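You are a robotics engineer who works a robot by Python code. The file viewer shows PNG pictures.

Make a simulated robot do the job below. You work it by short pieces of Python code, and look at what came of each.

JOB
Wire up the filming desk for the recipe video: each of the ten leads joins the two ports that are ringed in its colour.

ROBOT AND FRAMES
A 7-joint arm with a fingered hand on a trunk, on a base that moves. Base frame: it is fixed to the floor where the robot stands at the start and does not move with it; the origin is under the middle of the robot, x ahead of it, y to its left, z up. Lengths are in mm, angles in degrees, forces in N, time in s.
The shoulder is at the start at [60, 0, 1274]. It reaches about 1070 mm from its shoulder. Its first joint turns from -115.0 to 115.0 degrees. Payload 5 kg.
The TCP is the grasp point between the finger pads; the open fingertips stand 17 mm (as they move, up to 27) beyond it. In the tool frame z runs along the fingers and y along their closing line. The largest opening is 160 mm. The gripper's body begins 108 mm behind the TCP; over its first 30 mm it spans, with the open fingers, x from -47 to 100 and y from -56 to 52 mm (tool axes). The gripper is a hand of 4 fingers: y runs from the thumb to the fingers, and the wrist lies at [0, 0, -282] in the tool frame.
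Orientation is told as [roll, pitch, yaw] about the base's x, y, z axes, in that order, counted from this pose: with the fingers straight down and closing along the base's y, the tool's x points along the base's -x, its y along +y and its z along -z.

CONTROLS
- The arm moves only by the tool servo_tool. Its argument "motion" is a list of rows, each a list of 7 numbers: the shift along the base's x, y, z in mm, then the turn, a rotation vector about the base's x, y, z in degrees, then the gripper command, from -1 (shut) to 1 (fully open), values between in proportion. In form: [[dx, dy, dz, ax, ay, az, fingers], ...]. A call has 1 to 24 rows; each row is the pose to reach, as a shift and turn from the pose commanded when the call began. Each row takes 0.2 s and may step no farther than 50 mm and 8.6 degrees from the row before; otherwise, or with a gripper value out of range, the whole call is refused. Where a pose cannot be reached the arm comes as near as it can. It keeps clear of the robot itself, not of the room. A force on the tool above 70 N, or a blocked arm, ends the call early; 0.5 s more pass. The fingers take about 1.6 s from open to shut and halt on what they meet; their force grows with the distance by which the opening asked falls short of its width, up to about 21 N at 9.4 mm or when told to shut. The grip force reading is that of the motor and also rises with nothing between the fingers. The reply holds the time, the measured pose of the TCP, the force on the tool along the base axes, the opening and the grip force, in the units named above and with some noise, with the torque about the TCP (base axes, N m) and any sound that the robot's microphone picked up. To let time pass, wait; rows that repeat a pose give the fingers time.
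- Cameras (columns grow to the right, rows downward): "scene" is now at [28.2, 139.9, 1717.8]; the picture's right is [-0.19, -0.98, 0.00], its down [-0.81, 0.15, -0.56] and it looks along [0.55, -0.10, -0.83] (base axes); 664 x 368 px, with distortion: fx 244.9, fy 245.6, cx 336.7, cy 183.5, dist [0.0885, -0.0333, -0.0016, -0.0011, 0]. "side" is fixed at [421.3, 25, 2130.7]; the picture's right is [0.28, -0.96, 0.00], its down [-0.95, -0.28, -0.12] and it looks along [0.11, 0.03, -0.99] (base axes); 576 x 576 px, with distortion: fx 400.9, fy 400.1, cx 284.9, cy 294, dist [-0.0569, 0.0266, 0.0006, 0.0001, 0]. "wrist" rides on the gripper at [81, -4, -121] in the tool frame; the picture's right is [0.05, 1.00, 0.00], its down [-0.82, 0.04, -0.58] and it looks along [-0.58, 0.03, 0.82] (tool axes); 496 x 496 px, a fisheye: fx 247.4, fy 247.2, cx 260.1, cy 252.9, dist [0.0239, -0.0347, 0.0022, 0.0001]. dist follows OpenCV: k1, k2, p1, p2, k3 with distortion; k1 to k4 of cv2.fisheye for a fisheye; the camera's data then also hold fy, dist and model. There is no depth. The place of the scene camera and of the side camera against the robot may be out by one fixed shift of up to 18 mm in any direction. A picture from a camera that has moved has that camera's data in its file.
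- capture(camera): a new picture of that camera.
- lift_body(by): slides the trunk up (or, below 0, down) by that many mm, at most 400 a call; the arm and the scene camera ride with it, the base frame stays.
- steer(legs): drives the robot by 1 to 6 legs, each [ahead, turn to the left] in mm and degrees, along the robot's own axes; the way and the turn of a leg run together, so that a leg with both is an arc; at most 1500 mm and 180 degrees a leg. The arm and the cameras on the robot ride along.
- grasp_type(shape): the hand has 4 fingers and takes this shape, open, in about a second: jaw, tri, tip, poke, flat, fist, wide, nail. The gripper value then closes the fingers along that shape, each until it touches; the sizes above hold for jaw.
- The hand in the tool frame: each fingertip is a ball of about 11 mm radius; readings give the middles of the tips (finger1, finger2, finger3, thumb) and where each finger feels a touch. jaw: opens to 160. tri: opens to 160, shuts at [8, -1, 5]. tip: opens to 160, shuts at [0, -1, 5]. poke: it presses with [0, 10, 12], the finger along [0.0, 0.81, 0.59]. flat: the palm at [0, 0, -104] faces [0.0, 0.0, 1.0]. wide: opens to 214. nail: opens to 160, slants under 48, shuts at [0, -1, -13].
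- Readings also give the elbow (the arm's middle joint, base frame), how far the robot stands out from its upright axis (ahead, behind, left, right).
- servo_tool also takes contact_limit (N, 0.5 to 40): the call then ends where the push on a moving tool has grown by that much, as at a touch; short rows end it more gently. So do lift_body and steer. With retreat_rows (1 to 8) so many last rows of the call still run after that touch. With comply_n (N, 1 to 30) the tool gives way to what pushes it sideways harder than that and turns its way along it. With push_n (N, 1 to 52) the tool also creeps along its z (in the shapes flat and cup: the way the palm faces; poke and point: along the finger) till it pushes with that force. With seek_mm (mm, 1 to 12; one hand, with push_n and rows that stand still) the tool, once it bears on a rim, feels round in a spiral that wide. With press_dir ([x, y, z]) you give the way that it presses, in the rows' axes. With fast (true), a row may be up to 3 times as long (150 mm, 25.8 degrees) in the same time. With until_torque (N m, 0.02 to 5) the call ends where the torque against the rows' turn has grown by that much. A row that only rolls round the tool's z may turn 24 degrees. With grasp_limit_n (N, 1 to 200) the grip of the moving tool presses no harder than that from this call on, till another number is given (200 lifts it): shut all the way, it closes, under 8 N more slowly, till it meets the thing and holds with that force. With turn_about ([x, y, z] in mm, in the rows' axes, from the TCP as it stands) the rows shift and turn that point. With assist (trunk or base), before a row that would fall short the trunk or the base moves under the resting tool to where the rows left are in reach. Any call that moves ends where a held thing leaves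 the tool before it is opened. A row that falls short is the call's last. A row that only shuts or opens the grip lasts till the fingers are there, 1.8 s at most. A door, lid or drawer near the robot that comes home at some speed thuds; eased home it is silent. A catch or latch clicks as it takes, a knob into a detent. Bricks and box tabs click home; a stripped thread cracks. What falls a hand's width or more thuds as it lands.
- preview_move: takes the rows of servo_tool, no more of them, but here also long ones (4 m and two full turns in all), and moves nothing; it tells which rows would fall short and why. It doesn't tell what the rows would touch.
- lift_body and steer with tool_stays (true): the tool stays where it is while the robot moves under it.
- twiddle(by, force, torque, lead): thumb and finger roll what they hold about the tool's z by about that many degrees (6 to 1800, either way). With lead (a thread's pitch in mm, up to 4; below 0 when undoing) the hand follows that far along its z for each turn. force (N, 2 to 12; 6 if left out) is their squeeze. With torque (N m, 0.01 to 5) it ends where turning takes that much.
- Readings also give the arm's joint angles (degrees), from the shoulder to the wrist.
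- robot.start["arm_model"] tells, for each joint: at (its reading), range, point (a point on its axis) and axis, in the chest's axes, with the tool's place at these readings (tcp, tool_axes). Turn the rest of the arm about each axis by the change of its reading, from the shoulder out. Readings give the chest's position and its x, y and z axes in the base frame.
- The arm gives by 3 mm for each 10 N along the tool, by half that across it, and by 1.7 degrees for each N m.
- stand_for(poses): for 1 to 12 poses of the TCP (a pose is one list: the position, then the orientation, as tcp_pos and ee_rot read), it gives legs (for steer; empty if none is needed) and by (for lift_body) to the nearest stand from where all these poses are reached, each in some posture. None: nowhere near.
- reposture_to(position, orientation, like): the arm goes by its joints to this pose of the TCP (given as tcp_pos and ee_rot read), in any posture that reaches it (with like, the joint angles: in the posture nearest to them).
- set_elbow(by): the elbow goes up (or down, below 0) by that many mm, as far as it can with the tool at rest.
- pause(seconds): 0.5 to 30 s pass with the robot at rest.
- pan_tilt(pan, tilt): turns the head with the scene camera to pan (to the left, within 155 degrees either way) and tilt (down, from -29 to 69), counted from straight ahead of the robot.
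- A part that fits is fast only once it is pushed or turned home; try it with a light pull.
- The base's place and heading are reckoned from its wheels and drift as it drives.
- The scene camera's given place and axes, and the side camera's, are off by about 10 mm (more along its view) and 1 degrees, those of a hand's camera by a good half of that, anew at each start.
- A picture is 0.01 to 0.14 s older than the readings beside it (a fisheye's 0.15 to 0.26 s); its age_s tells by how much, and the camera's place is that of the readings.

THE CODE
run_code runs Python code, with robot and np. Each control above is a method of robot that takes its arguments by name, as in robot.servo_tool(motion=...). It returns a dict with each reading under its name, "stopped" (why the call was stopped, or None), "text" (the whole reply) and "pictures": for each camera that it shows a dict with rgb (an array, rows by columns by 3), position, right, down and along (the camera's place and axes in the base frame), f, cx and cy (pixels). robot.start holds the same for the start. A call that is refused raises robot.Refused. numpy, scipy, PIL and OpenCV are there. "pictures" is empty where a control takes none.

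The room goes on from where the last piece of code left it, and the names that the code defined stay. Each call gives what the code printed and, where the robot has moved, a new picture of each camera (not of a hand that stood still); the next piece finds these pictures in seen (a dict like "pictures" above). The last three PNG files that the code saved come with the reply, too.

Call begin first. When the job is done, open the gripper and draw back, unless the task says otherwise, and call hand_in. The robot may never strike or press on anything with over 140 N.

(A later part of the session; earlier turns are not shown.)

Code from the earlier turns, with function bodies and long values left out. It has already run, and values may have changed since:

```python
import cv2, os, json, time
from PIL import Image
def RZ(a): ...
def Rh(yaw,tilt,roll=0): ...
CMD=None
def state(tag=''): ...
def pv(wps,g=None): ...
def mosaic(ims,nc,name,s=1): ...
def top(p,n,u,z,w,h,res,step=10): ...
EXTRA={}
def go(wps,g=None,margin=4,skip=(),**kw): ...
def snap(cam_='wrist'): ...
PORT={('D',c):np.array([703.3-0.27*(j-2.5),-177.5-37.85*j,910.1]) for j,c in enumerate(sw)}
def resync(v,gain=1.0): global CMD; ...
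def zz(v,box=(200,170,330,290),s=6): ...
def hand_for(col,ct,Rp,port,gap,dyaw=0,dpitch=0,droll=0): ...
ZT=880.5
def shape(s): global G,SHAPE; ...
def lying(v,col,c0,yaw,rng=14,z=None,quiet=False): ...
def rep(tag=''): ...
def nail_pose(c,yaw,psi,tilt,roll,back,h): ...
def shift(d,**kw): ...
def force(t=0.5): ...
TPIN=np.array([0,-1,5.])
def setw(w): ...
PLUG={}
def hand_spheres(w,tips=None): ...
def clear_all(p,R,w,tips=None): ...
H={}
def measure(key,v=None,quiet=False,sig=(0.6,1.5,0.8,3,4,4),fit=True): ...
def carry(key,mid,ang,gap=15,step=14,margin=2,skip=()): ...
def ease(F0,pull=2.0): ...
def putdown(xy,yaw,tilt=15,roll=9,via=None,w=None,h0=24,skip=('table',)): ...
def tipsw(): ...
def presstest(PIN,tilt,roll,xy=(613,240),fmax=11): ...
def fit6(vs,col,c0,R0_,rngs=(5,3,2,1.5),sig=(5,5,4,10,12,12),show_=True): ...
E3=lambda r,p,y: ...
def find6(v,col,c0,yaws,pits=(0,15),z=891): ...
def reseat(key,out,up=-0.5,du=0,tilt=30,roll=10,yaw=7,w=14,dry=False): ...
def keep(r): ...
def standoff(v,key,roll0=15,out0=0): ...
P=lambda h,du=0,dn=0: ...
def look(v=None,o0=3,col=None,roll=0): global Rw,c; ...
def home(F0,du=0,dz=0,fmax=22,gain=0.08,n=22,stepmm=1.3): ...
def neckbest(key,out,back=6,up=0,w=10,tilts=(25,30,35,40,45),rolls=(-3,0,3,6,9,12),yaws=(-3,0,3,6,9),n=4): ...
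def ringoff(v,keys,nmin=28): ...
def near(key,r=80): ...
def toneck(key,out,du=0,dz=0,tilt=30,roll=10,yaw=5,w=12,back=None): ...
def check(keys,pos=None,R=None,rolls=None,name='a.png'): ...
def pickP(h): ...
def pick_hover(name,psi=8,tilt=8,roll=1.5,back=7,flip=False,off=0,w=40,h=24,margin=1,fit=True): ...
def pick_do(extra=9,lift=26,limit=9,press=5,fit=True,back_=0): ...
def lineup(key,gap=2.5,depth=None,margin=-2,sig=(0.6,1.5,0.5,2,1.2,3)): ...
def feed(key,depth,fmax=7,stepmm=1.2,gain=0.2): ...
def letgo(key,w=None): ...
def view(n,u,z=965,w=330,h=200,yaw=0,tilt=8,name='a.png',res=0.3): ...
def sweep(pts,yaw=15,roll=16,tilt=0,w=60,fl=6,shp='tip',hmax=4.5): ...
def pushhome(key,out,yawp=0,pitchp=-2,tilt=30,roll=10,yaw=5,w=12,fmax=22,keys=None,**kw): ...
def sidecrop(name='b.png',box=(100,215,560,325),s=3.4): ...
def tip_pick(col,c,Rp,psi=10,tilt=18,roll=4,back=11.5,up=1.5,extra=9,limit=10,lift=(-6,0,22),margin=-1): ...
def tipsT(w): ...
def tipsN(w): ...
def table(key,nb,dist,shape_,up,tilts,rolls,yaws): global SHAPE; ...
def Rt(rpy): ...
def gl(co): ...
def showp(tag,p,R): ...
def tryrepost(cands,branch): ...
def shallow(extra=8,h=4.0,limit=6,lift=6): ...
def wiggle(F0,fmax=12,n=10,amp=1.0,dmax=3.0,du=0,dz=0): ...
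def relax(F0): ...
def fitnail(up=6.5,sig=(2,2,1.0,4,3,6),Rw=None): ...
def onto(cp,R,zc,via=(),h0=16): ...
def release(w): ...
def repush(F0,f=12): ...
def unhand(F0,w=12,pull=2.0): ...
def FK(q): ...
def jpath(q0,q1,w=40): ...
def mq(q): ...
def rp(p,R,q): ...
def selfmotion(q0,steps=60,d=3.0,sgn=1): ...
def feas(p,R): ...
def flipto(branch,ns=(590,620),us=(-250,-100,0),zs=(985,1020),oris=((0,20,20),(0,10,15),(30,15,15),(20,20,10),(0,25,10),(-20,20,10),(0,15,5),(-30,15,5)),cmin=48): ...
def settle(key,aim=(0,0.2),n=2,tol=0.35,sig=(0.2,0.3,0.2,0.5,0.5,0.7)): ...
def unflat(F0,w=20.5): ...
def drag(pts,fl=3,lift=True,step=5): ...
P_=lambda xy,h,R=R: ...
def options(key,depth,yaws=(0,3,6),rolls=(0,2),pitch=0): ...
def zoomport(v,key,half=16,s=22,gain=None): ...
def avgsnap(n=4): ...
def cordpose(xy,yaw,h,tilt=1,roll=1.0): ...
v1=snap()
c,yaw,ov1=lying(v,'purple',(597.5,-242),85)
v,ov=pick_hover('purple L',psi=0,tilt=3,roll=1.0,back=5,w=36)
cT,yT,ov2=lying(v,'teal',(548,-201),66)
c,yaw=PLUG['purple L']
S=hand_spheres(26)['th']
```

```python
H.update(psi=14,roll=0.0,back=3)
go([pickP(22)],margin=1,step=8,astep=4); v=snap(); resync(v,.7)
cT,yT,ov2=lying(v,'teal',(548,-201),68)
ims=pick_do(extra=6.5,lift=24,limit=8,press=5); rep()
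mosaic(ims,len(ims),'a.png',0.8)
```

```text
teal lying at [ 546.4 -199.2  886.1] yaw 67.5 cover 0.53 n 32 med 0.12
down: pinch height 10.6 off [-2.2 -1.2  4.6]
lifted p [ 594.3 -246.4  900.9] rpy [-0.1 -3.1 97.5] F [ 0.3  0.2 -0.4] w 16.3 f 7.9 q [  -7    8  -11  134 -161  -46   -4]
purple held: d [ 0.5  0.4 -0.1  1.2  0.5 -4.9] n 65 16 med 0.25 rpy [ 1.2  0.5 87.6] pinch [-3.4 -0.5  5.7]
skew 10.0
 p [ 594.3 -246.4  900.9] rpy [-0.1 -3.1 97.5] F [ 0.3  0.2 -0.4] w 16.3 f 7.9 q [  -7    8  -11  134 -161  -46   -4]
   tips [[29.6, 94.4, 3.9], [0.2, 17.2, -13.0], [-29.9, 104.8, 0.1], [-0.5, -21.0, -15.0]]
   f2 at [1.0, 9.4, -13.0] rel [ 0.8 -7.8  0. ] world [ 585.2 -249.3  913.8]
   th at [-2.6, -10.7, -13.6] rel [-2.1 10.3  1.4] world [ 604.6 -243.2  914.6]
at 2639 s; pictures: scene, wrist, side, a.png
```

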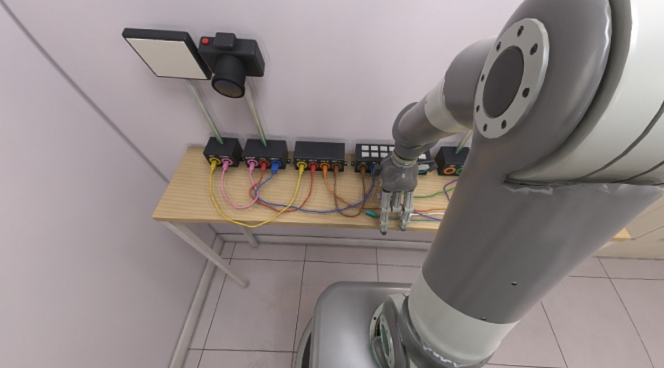

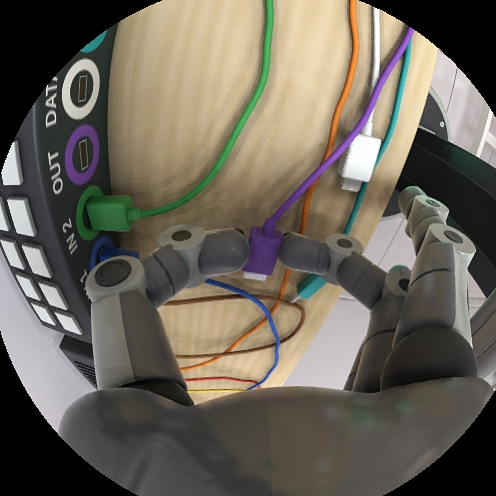

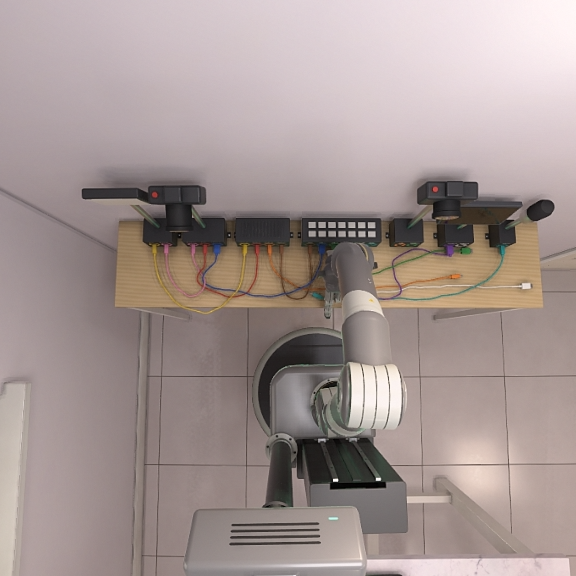

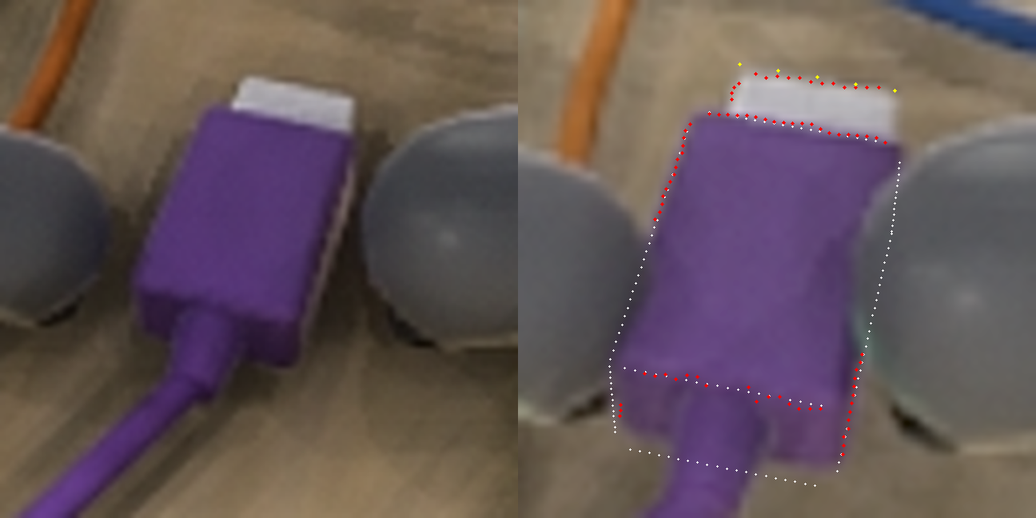

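```python
hd=88; R=RZ(hd)@H['Rp'].T
P_=lambda xy,h,R=R:(np.array([xy[0],xy[1],ZT+h])-R@H['ct'],R)
go([P_((575,-240),38),P_((549,-232),38)],step=8,margin=1); force(); v=snap(); resync(v,.7)
cT,yT,ov2=lying(v,'teal',(546.6,-199.5),67.5,rng=6)
cp_=np.array([546.6,-201.0])
v1=onto(cp_,R,17.2,via=[P_((547,-194),37),P_(cp_,36)])
mosaic([cv2.resize(zz(x,(180,170,340,330),4),(640,640)) for x in (v,v1)],2,'a.png')
```

```text
teal lying at [ 543.2 -206.1  886.1] yaw 67.5 cover 0.0 n 1 med 9.0
plug rpy [-0. -0. 88.] {('f2', 'table'): 11.5}
19.6:0.3 18.6:0.4 18.3:1.2 [ 546.5 -201.2  898.8]
at 2651 s; pictures: scene, wrist, side, a.png
```

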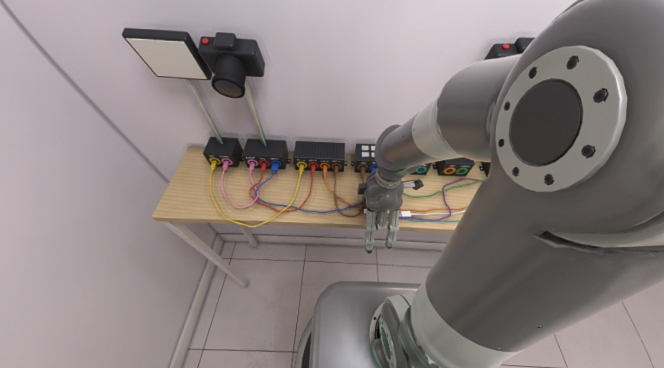

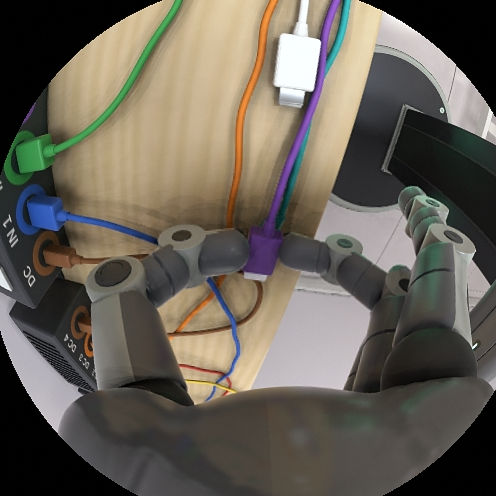

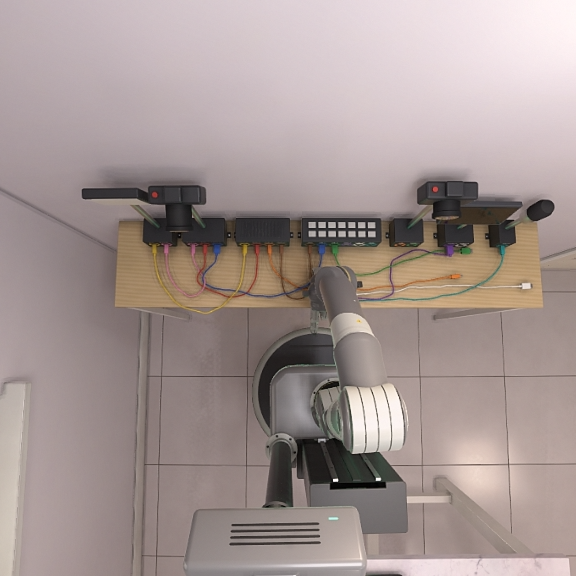

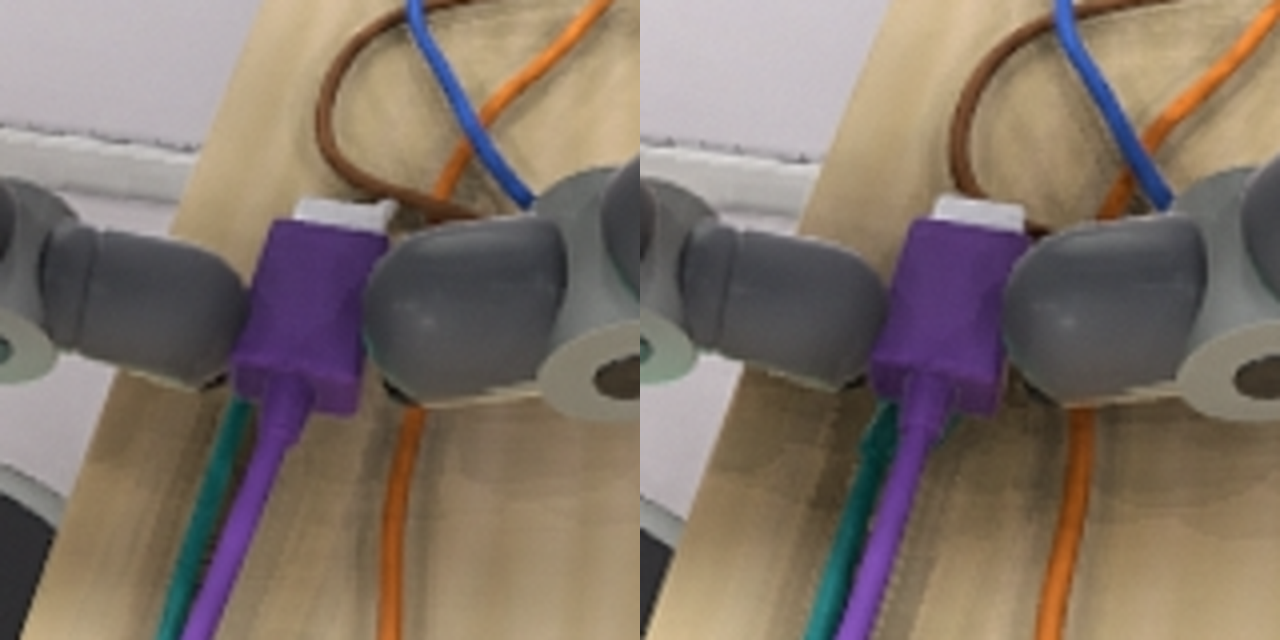

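```python
shift([0,0,-0.3]); va,vb=release(28)
c,Rp,ims=fit6([vb],'purple',[*cp_,897.8],E3(0,0,hd),sig=(4,4,1,8,8,10)); PL=(c,Rp)
mosaic([cv2.resize(zz(x,(200,160,320,280),4),(480,480)) for x in (va,vb)]+[cv2.resize(ims[0],(480,480))],3,'a.png')
```

```text
purple at [ 546.1 -199.2  897.5] h 17.0 rpy [ 0.8  0.2 85.4] n 114 med 0.3
at 2657 s; pictures: scene, wrist, side, a.png
```

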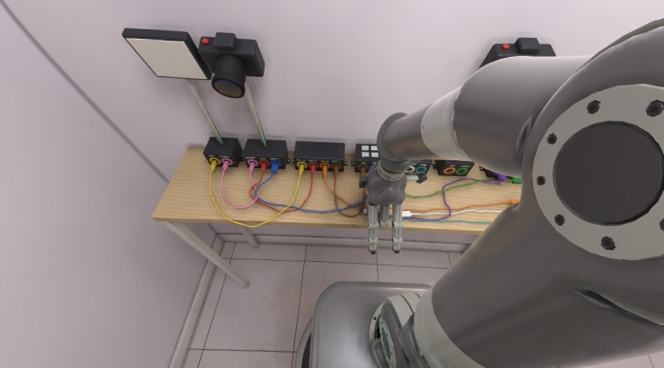

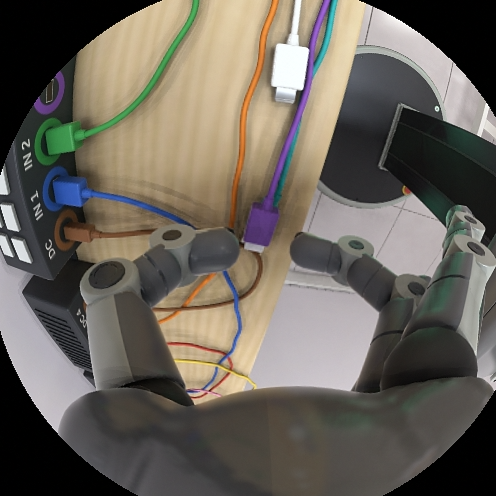

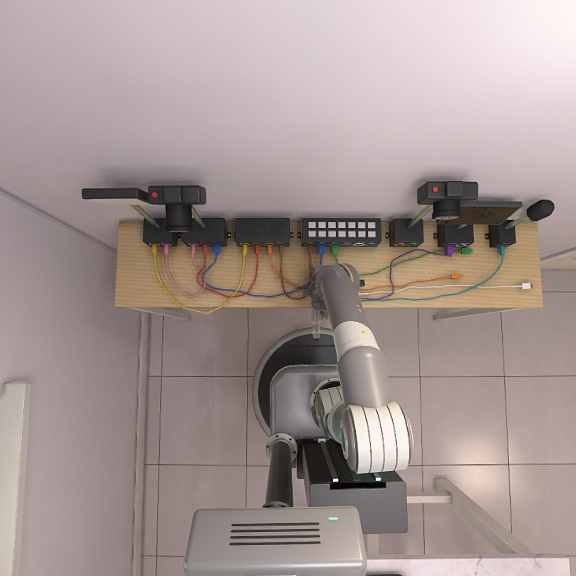

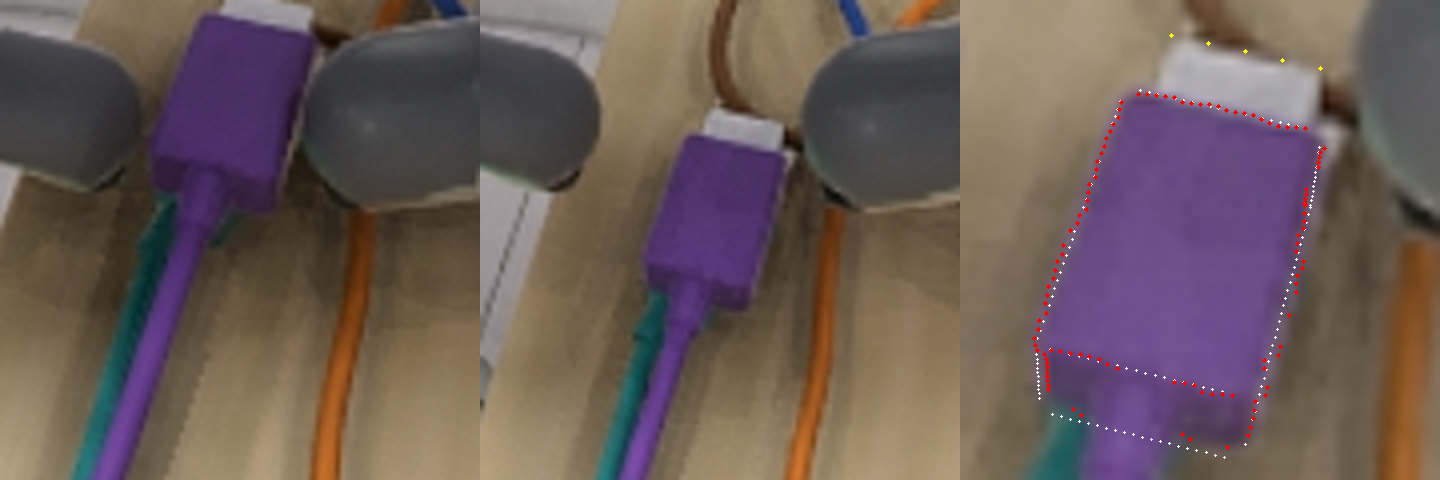

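```python
go([(CMD[0]*[1,1,0]+[0,0,965],CMD[1])],margin=2); shape('tip'); setw(40)
c,Rp=PL; c=np.r_[c[:2],ZT+17.2]; hd=85.4
R=Rh(hd+12,24,7); m=c+RZ(hd)@[-8.5,0,0]; p=m-R@TPIN; print(feas(p,R),clear_all(p,R,36))
go([(p+[0,0,50],Rh(97,15,5)),(p+[0,0,28],R)],margin=2,step=20,astep=6); force(); v=snap(); resync(v,.8); state()
c,Rp,ims=fit6([v],'purple',c,E3(0,0,hd),sig=(3,3,0.6,3,3,6)); PL=(c,Rp)
mosaic([cv2.resize(zz(v,(190,150,330,290),4),(560,560)),cv2.resize(ims[0],(560,560))],2,'a.png')
```

```text
{1: np.float64(12.979115695825442), -1: np.float64(12.960132494029438)} {('th', 'table'): 2.7, ('f2', 'table'): 9.5}
 p [ 547.1 -209.5  931.8] rpy [  7.1 -24.1  97.5] F [-0.2  0.   0.3] w 40.7 f 0.1 q [  -3    8  -16  132 -135  -69  -20]
purple at [ 545.8 -198.8  897.3] h 16.8 rpy [ 3.7  0.3 90.5] n 104 med 0.31
at 2665 s; pictures: scene, wrist, side, a.png
```

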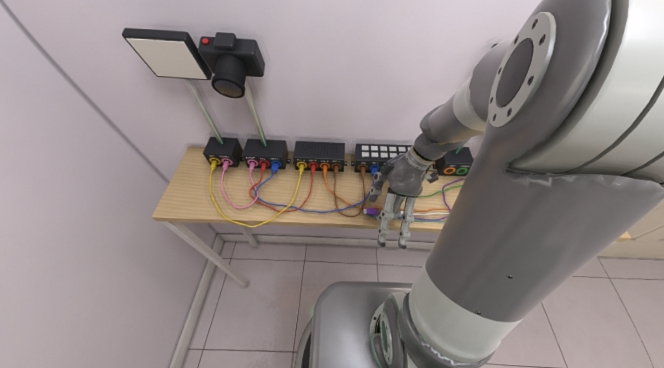

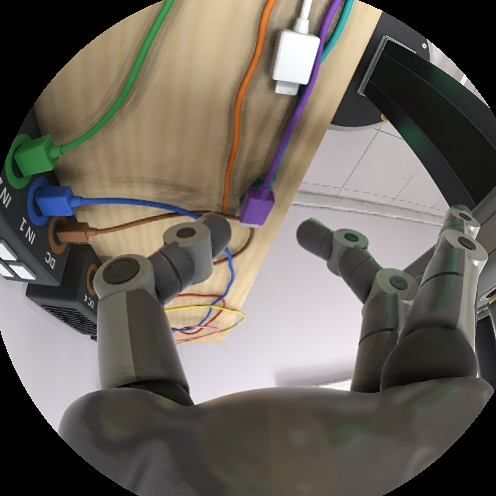

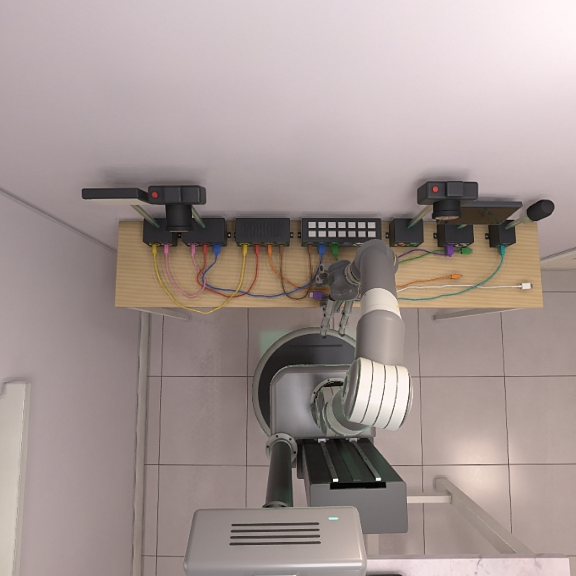

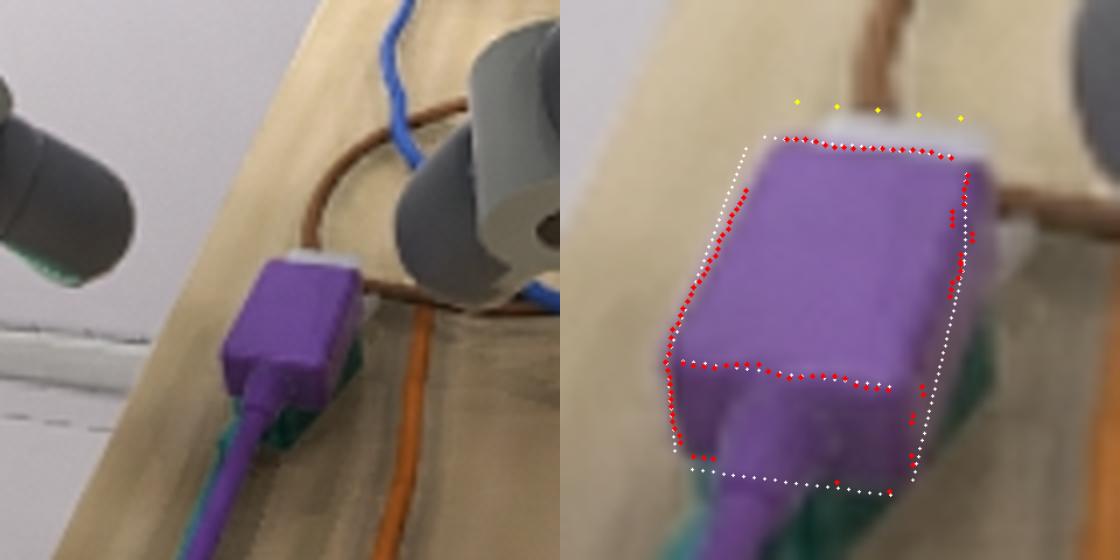

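```python
ims=tip_pick('purple',np.array([546.3,-198.9,ZT+17.1]),E3(0,0,85.4),psi=12,tilt=24,roll=7,back=8.3,up=2.2,extra=10,limit=10,lift=(0,0,22)); rep()
mosaic(ims,len(ims),'a.png',0.75)
```

```text
pinch height 19.3 {('th', 'table'): 5.2, ('f2', 'table'): 11.2}
at [-9.3  0.7  2.2] None
shut p [ 545.5 -210.4  904.5] rpy [  7.1 -23.8  97.1] F [ 0.3 -0.3 -0.2] w 13.9 f 10.2 q [  -3   11  -16  134 -134  -64  -24]
   tips [[30.1, 95.5, 3.8], [0.0, 18.1, 5.8], [-30.4, 96.7, 4.1], [-0.4, -19.2, 3.6]]
   f2 at [1.6, 11.1, 4.6] rel [ 1.6 -7.  -1.2] world [ 534.  -212.   900.9]
   th at [-0.6, -8.4, 5.5] rel [-0.2 10.8  1.9] world [ 552.7 -206.3  898.8]
lifted p [ 544.4 -209.5  925.6] rpy [  7.  -24.2  97.4] F [ 0.1 -0.  -0. ] w 13.9 f 9.8 q [  -3    8  -16  133 -135  -68  -21]
purple held: d [-0.3  1.2 -0.5 -1.5 -1.   3.1] n 46 0 med 0.18 rpy [-1.6 -1.2 88.8] pinch [-8.  -1.2  2.6]
skew 11.5
 p [ 544.4 -209.5  925.6] rpy [  7.  -24.2  97.4] F [ 0.1 -0.  -0. ] w 13.9 f 9.8 q [  -3    8  -16  133 -135  -68  -21]
   tips [[29.8, 93.6, 4.5], [0.0, 18.1, 5.8], [-29.2, 94.7, 4.4], [-0.4, -19.2, 3.6]]
   f2 at [1.1, 11.0, 5.6] rel [ 1.1 -7.1 -0.2] world [ 532.8 -210.3  921.3]
   th at [-0.5, -8.2, 6.0] rel [-0.1 11.   2.4] world [ 551.3 -205.2  919.5]
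at 2675 s; pictures: scene, wrist, side, a.png
```

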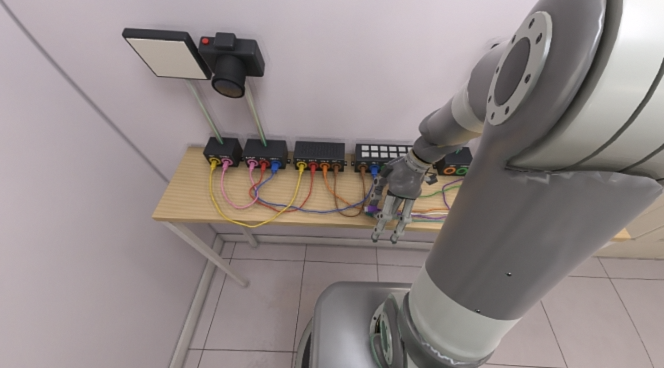

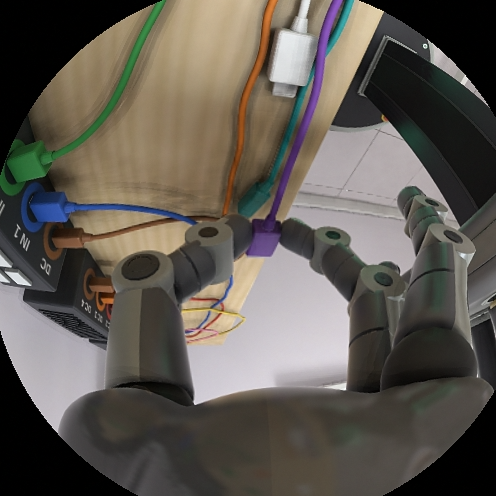

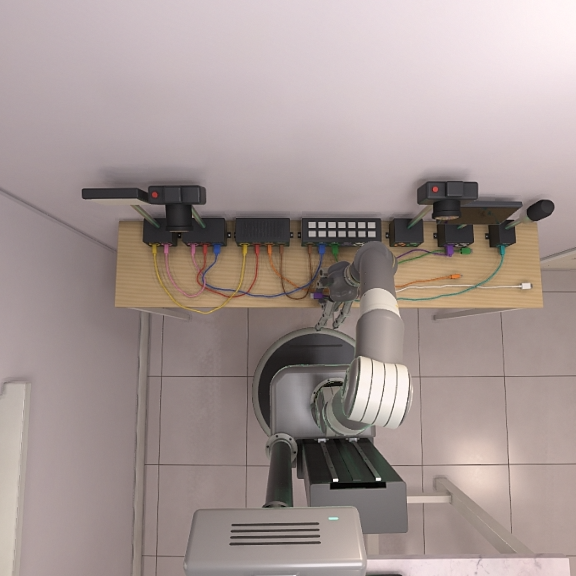

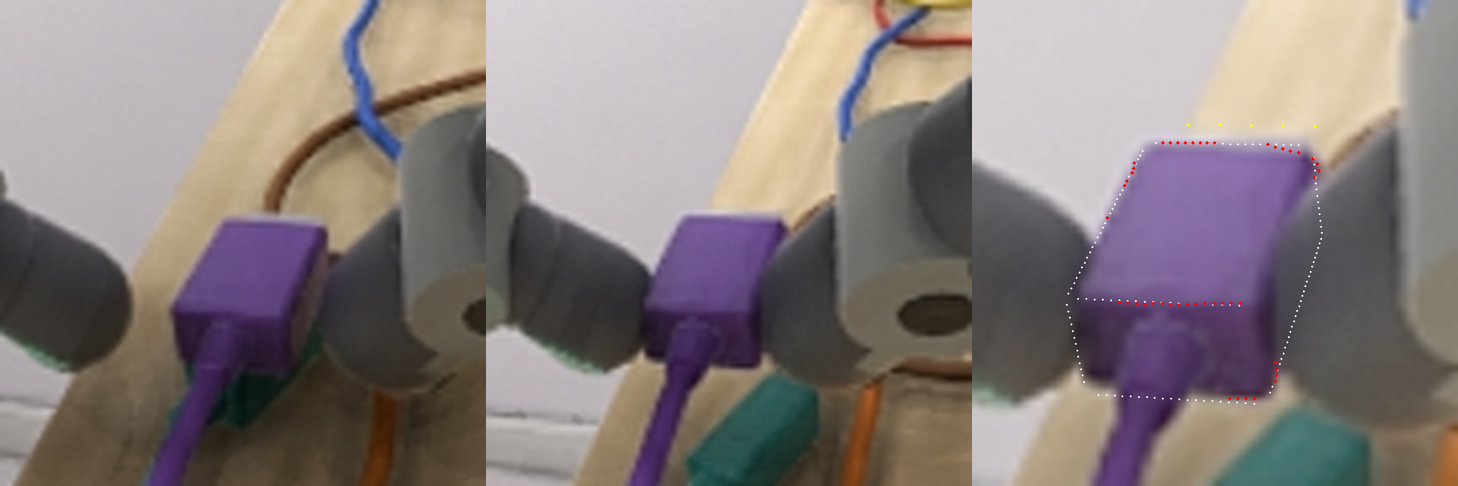

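```python
key=('D','purple')
EXTRA['pDgreen'][0][1]-=2.3; EXTRA['rDgreen'][0][1]-=3
for depth in (4,7):
    print('depth',depth); options(key,depth,yaws=(2,5),rolls=(0,2),pitch=-1.5)
ang=dict(dyaw=3.5,dpitch=-1.5,droll=0.5)
p,R=hand_for('purple',H['ct'],H['Rp'],PORT[key],9,**ang)
mid=[(np.array(a,float),b) for a,b in (((556,-225,945),Rh(85,16,7)),((590,-262,950),Rh(52,14,7)),((625,-288,950),Rh(22,18,8)))]+[(p+[-10,0,26],R)]
print(pv(mid+[(p+[-10,0,8],R),(p,R)]), feas(p,R))
```

```text
depth 4
roll 0 yaw 2 [  9. -25.  10.] {('f2', 'pDgreen'): -0.1, ('f2', 'rDgreen'): 2.9, ('th', 'D'): 10.7}
roll 0 yaw 5 [  9. -25.  13.] {('f2', 'pDgreen'): 2.0, ('f2', 'rDgreen'): 4.7, ('th', 'D'): 9.6}
roll 2 yaw 2 [ 11. -25.   9.] {('f2', 'pDgreen'): 0.3, ('f2', 'rDgreen'): 3.9, ('th', 'D'): 10.7}
roll 2 yaw 5 [ 11. -25.  12.] {('f2', 'pDgreen'): 2.4, ('f2', 'rDgreen'): 5.6, ('th', 'D'): 9.6}
depth 7
roll 0 yaw 2 [  9. -25.  10.] {('f2', 'pDgreen'): -1.6, ('f2', 'rDgreen'): 2.8, ('th', 'D'): 7.7, ('f3', 'D'): 9.9}
roll 0 yaw 5 [  9. -25.  13.] {('f2', 'pDgreen'): 0.6, ('f2', 'rDgreen'): 4.4, ('th', 'D'): 6.6}
roll 2 yaw 2 [ 11. -25.   9.] {('f2', 'pDgreen'): -1.1, ('f2', 'rDgreen'): 3.7, ('th', 'D'): 7.7, ('f3', 'D'): 10.0}
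roll 2 yaw 5 [ 11. -25.  12.] {('f2', 'pDgreen'): 1.0, ('f2', 'rDgreen'): 5.3, ('th', 'D'): 6.6}
(16, 'every row is in reach') {1: np.float64(2.9460552459178757), -1: np.float64(9.372249329472197)}
at 2675 s; pictures: scene, wrist, side
```

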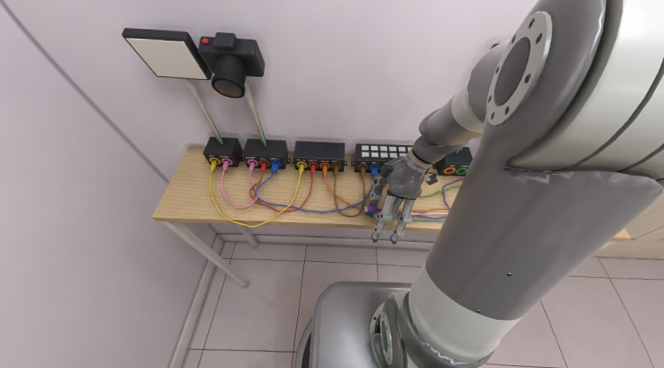

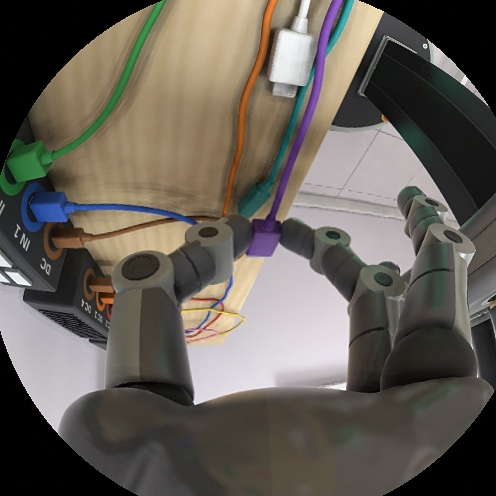

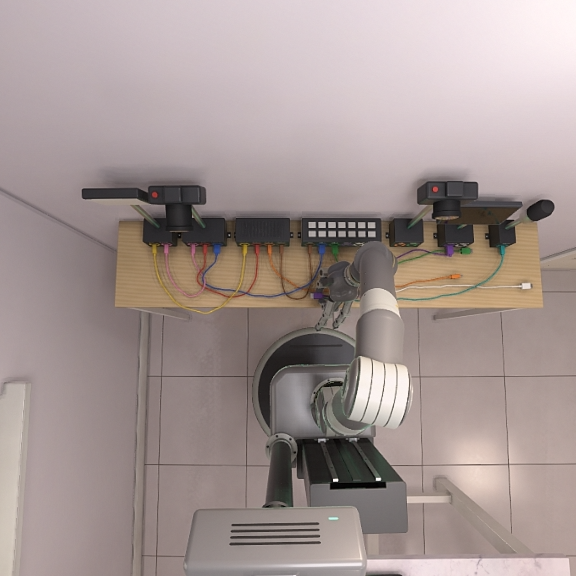

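```python
ang=dict(dyaw=4,dpitch=-1.5,droll=0.5)
im=carry(key,mid,ang,gap=9,step=12,margin=1); rep()
mosaic([im,cv2.resize(zz(H['v'],(190,180,330,320),4),(648,648))],2,'a.png',0.8)
```

```text
pre p [ 662.4 -295.1  915.3] rpy [  9.  -24.9  11.4] F [-0.7  0.2 -0.6] w 14.0 f 9.6 q [   1    7  -21  137 -118  -34   20]
purple held: d [-0.2  0.4 -0.3  1.2 -0.3  1.3] n 54 9 med 0.3 rpy [ 1.5 -1.9  4.8] pinch [-7.9 -1.7  3. ]
ring [ 703.5 -290.6  909.2] Xr [ 702.8 -290.8  909.6] n 33
tip-port [-8.4  1.6  0.1]
 p [ 662.4 -295.   915.3] rpy [  9.  -24.9  11.4] F [ 0.2 -0.2  0. ] w 14.0 f 10.3 q [   1    7  -21  137 -118  -34   19]
   tips [[29.8, 93.6, 4.5], [0.0, 18.1, 5.8], [-29.2, 94.7, 4.4], [-0.4, -19.2, 3.6]]
   f2 at [0.1, 10.8, 5.4] rel [ 0.1 -7.3 -0.4] world [ 661.5 -283.4  912. ]
   th at [-0.3, -9.1, 6.4] rel [ 0.1 10.1  2.8] world [ 667.4 -302.1  908.4]
at 2682 s; pictures: scene, wrist, side, a.png
```

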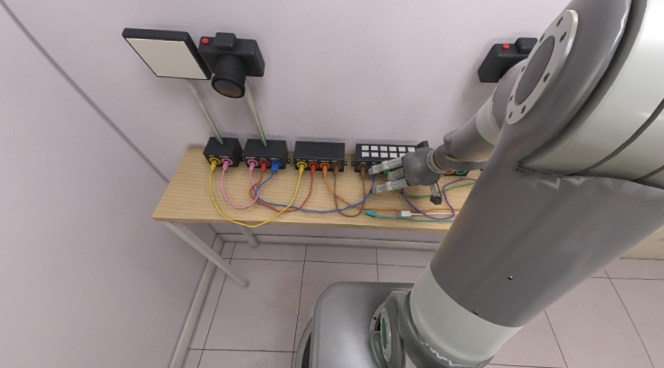

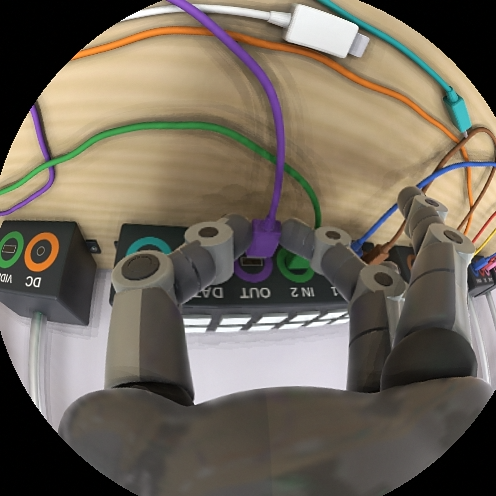

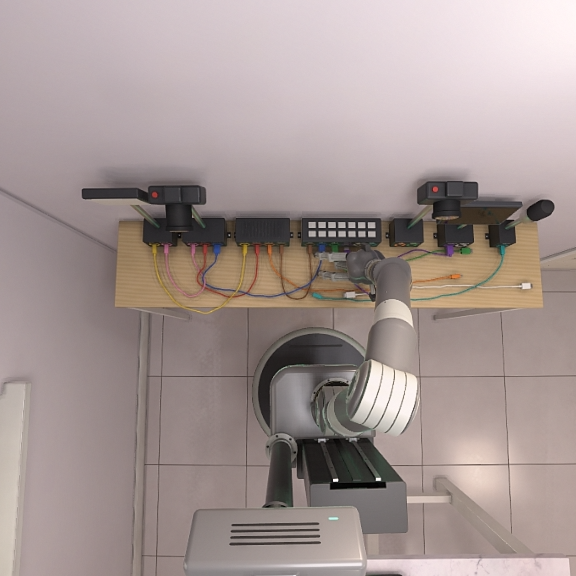

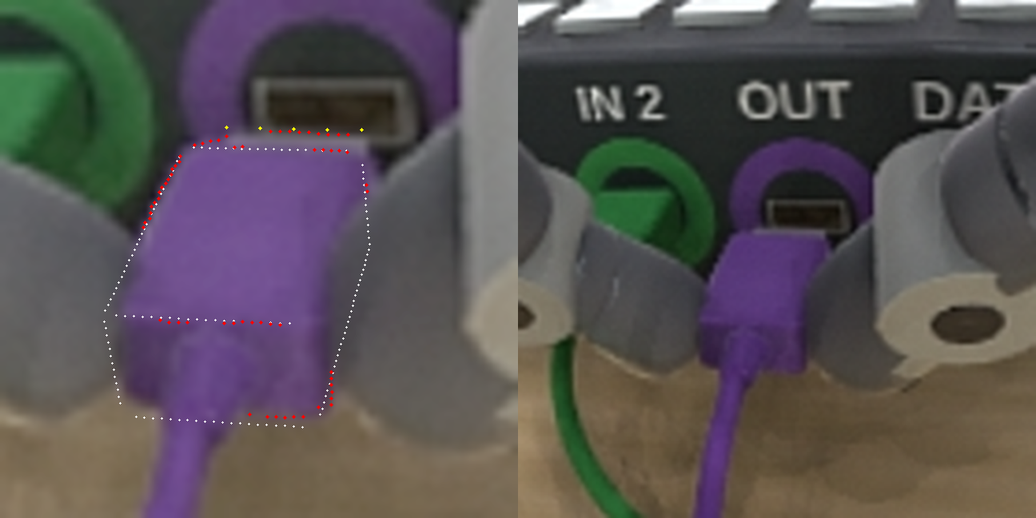

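```python
ims=lineup(key,sig=(0.3,0.4,0.3,0.7,0.5,0.7),margin=-3.5); state()
im0=settle(key,aim=(0.3,0.2),n=1,tol=0.6); vb=avgsnap()
mosaic([im0,cv2.resize(zoomport(vb,key,half=18,s=20),(648,504))[:, :]] if False else [im0],1,'b.png',0.8)
Image.fromarray(zoomport(vb,key,half=18,s=20)).save('a.png')
```

```text
purple held: d [-0.  0. -0.  0.  0.  0.] n 55 11 med 0.32 rpy [ 1.5 -1.8  4.8] pinch [-7.8 -1.7  3. ]
ring [ 703.5 -290.2  909.2] Xr [ 703.7 -290.1  909.1] n 36
tip-port [-8.6  0.7  0. ]
at depth 9 [  8. -24.  11.] {('f2', 'pDgreen'): -1.8, ('f2', 'rDgreen'): 2.7, ('th', 'D'): 5.1, ('f3', 'D'): 8.6, ('f3', 'pDblue'): 10.9}
purple held: d [ 0.  -0.   0.1 -0.  -0.2 -0.1] n 54 3 med 0.39 rpy [ 0.6 -1.5  3.4] pinch [-7.9 -1.7  2.9]
ring [ 703.5 -290.7  910.3] Xr [ 702.9 -290.9  910.7] n 33
tip-port [-1.6  1.   0. ]
purple held: d [-0.  -0.  -0.   0.  -0.1 -0. ] n 52 4 med 0.4 rpy [ 0.6 -1.7  3.3] pinch [-7.9 -1.7  2.9]
ring [ 703.5 -291.   910.2] Xr [ 704.3 -290.8  909.7] n 36
tip-port [-2.7 -0.1 -0.1]
 p [ 668.5 -295.7  916.4] rpy [  8.  -24.4  10.4] F [0.4 0.3 0.1] w 14.0 f 10.5 q [  -1    7  -21  137 -120  -33   23]
tip-port [-2.8 -0.2  0. ] [ 703.8 -290.9  910. ]
at 2687 s; pictures: scene, wrist, side, b.png, a.png
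```

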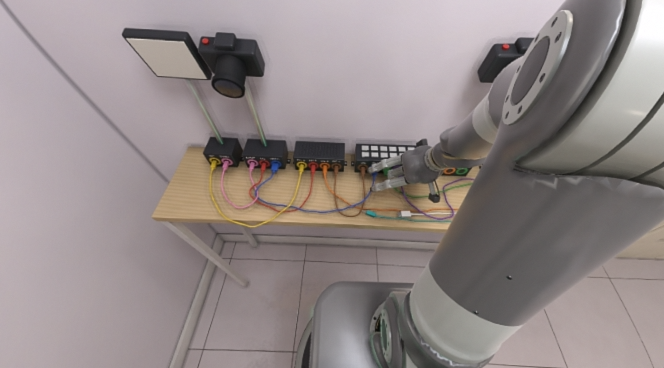

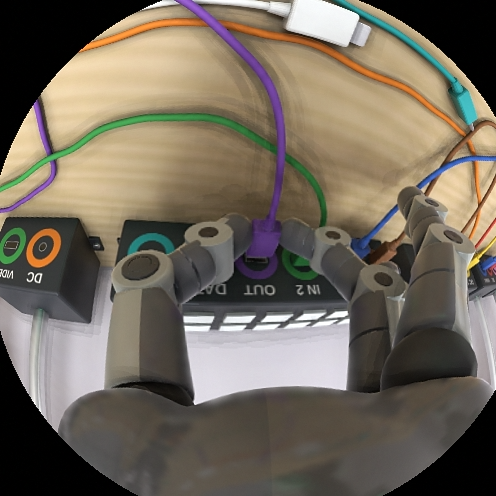

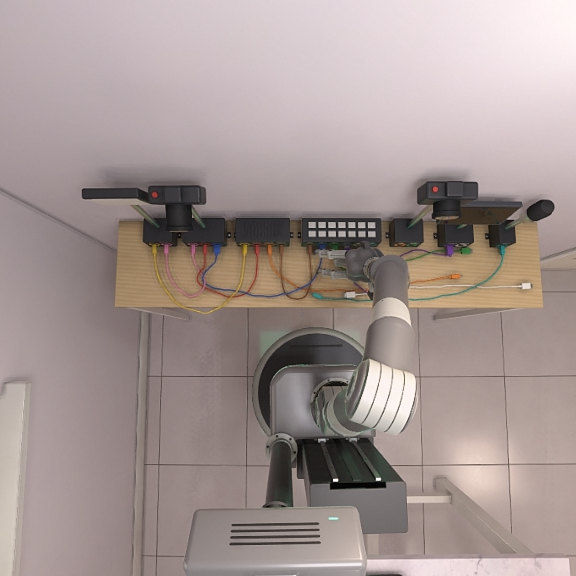

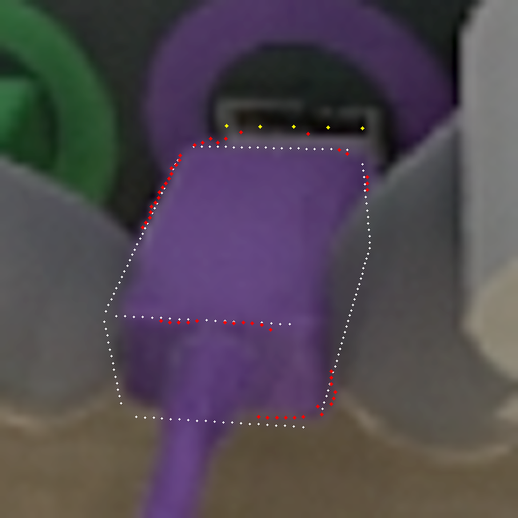

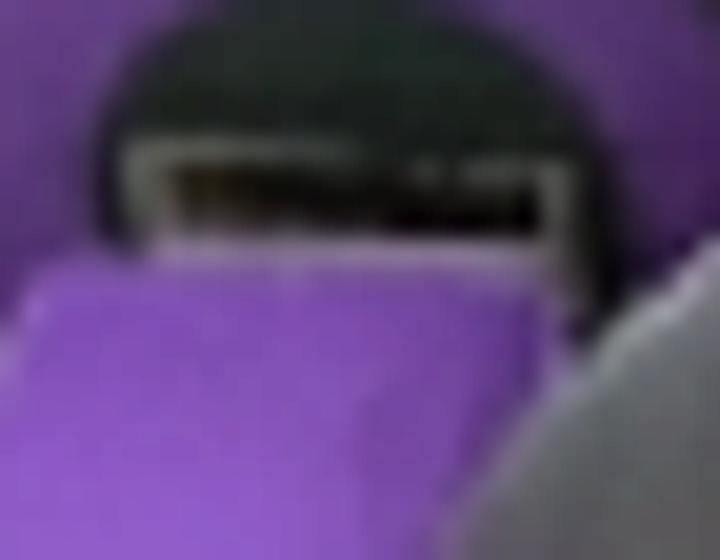

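```python
shift([0,0,0.5])
im=feed(key,5.5,fmax=6.5); rep(); va=avgsnap()
Image.fromarray(zoomport(va,key,half=18,s=20)).save('a.png'); mosaic([im],1,'b.png',0.8)
```

```text
-1.5:(0.2,0.3,-0.2) -1.0:(-1.4,0.4,0.0) -0.1:(-2.0,0.4,0.1) -0.0:(-4.5,-0.1,-0.4)
purple held: d [ 0.1  0.2 -0.   0.  -1.3 -1.4] n 70 0 med 0.38 rpy [ 0.7 -3.2  1.9] pinch [-7.9 -1.8  3. ]
ring [ 703.5 -291.3  909.8] Xr [ 703.9 -291.1  909.5] n 34
tip-port [ 0.9 -1.5  1.1]
 p [ 671.5 -297.   916.5] rpy [  8.2 -24.1  10.3] F [-4.9 -0.  -0.3] w 14.3 f 10.3 q [  -1    8  -21  136 -121  -33   23]
   tips [[29.8, 93.6, 4.5], [0.0, 18.1, 5.8], [-29.2, 94.7, 4.4], [-0.4, -19.2, 3.6]]
   f2 at [1.7, 11.0, 4.2] rel [ 1.7 -7.1 -1.6] world [ 668.9 -285.8  913.4]
   th at [-1.1, -8.0, 6.3] rel [-0.7 11.2  2.7] world [ 676.7 -303.2  910.2]
at 2695 s; pictures: scene, wrist, side, a.png, b.png
```

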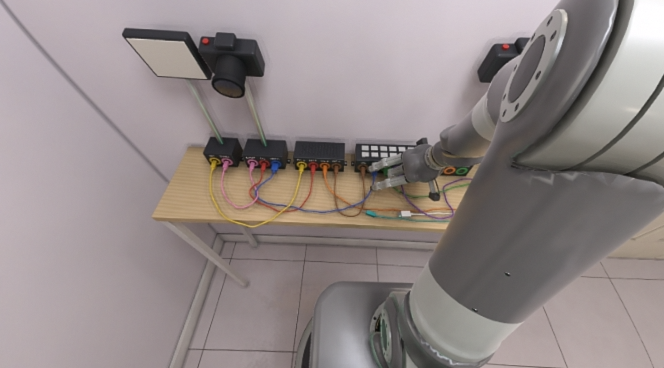

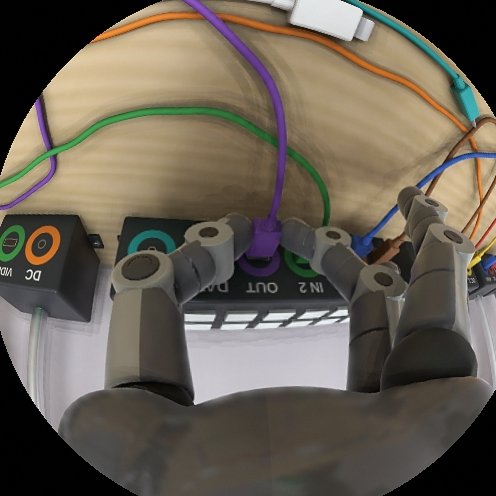

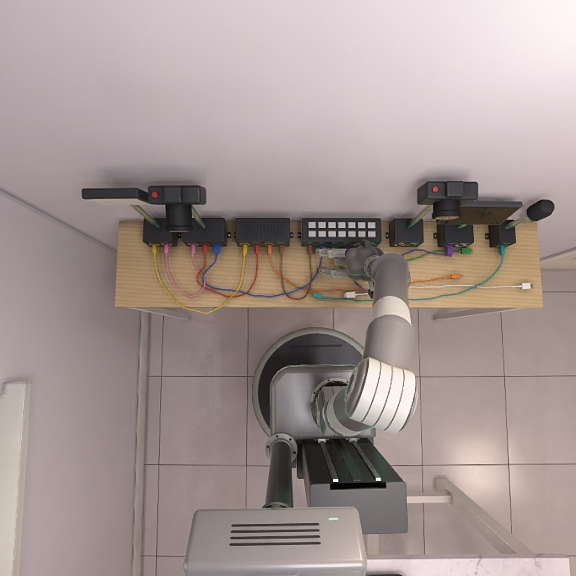

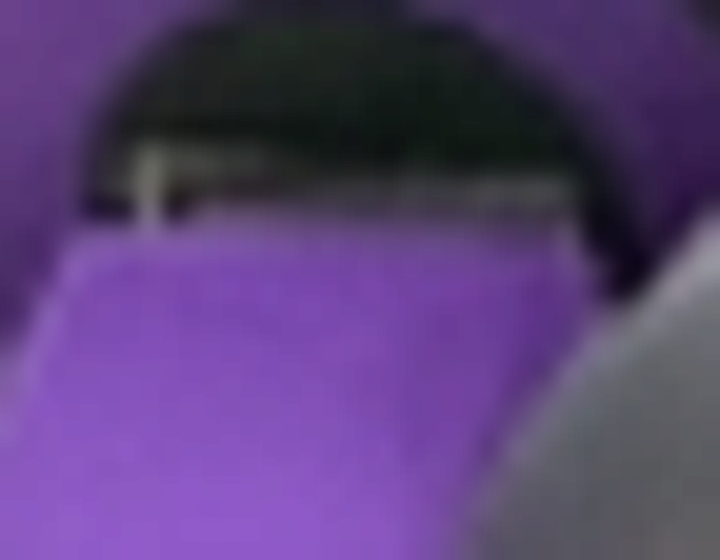

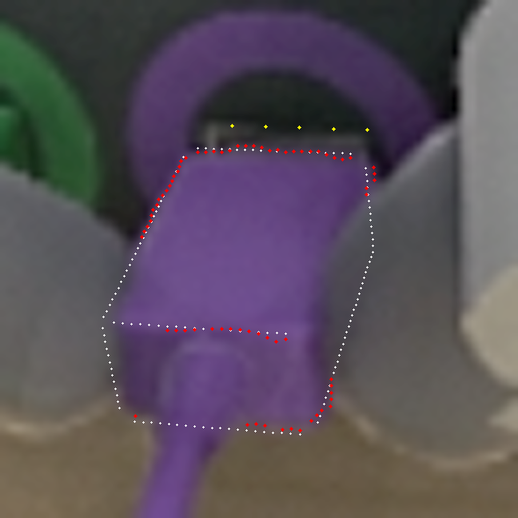

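```python
shift([-3.2,0,0]); shift([0,1.1,-0.2]); force(); v,X,e,im0=measure(key,sig=(0.2,0.3,0.2,0.5,0.3,0.7)); vb=avgsnap(); state(); H['e']=np.array([-1.3,0,0])
im=feed(key,5.5,fmax=6.5); rep(); va=avgsnap()
Image.fromarray(np.hstack([zoomport(vb,key,half=18,s=20),zoomport(va,key,half=18,s=20)])).save('a.png')
```

```text
purple held: d [ 0.1 -0.   0.2 -0.  -0.2  0.2] n 67 0 med 0.36 rpy [ 0.6 -3.4  2. ] pinch [-8.1 -1.8  2.8]
ring [ 703.5 -290.9  910.1] Xr [ 705.2 -290.3  909.1] n 32
tip-port [-0.2 -0.6  1.5]
 p [ 670.6 -294.8  916.1] rpy [  7.9 -24.3  10.3] F [ 0.  -0.2 -0.3] w 13.8 f 9.9 q [  -1    8  -21  136 -121  -33   23]
-0.2:(-0.2,-0.4,-0.1) 0.6:(-1.2,-0.5,-0.2) 1.5:(-1.7,0.2,0.4) 1.9:(-3.6,0.1,-0.3) 2.1:(-5.7,0.1,0.2) 2.8:(-6.9,-1.5,0.6)
purple held: d [-0.3 -0.1 -0.4 -1.2  2.8  3. ] n 65 0 med 0.25 rpy [-0.7 -0.5  5.1] pinch [-7.8 -1.7  2.8]
ring [ 703.5 -291.2  909.3] Xr [ 702.4 -291.5  910. ] n 30
tip-port [ 3.6  0.8 -0.3]
 p [ 674.9 -295.9  915.7] rpy [  8.1 -24.2  10.4] F [-7.3 -1.   0. ] w 13.1 f 9.7 q [  -1    8  -21  136 -121  -33   24]
   tips [[29.8, 93.6, 4.5], [0.0, 18.1, 5.8], [-29.2, 94.7, 4.4], [-0.1, -19.1, 4.3]]
   f2 at [-0.2, 12.3, 5.4] rel [-0.2 -5.8 -0.4] world [ 674.2 -282.9  912.5]
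   th at [-1.2, -8.5, 5.8] rel [-1.1 10.6  1.5] world [ 680.2 -302.7  909.9]
at 2708 s; pictures: scene, wrist, side, a.png
```

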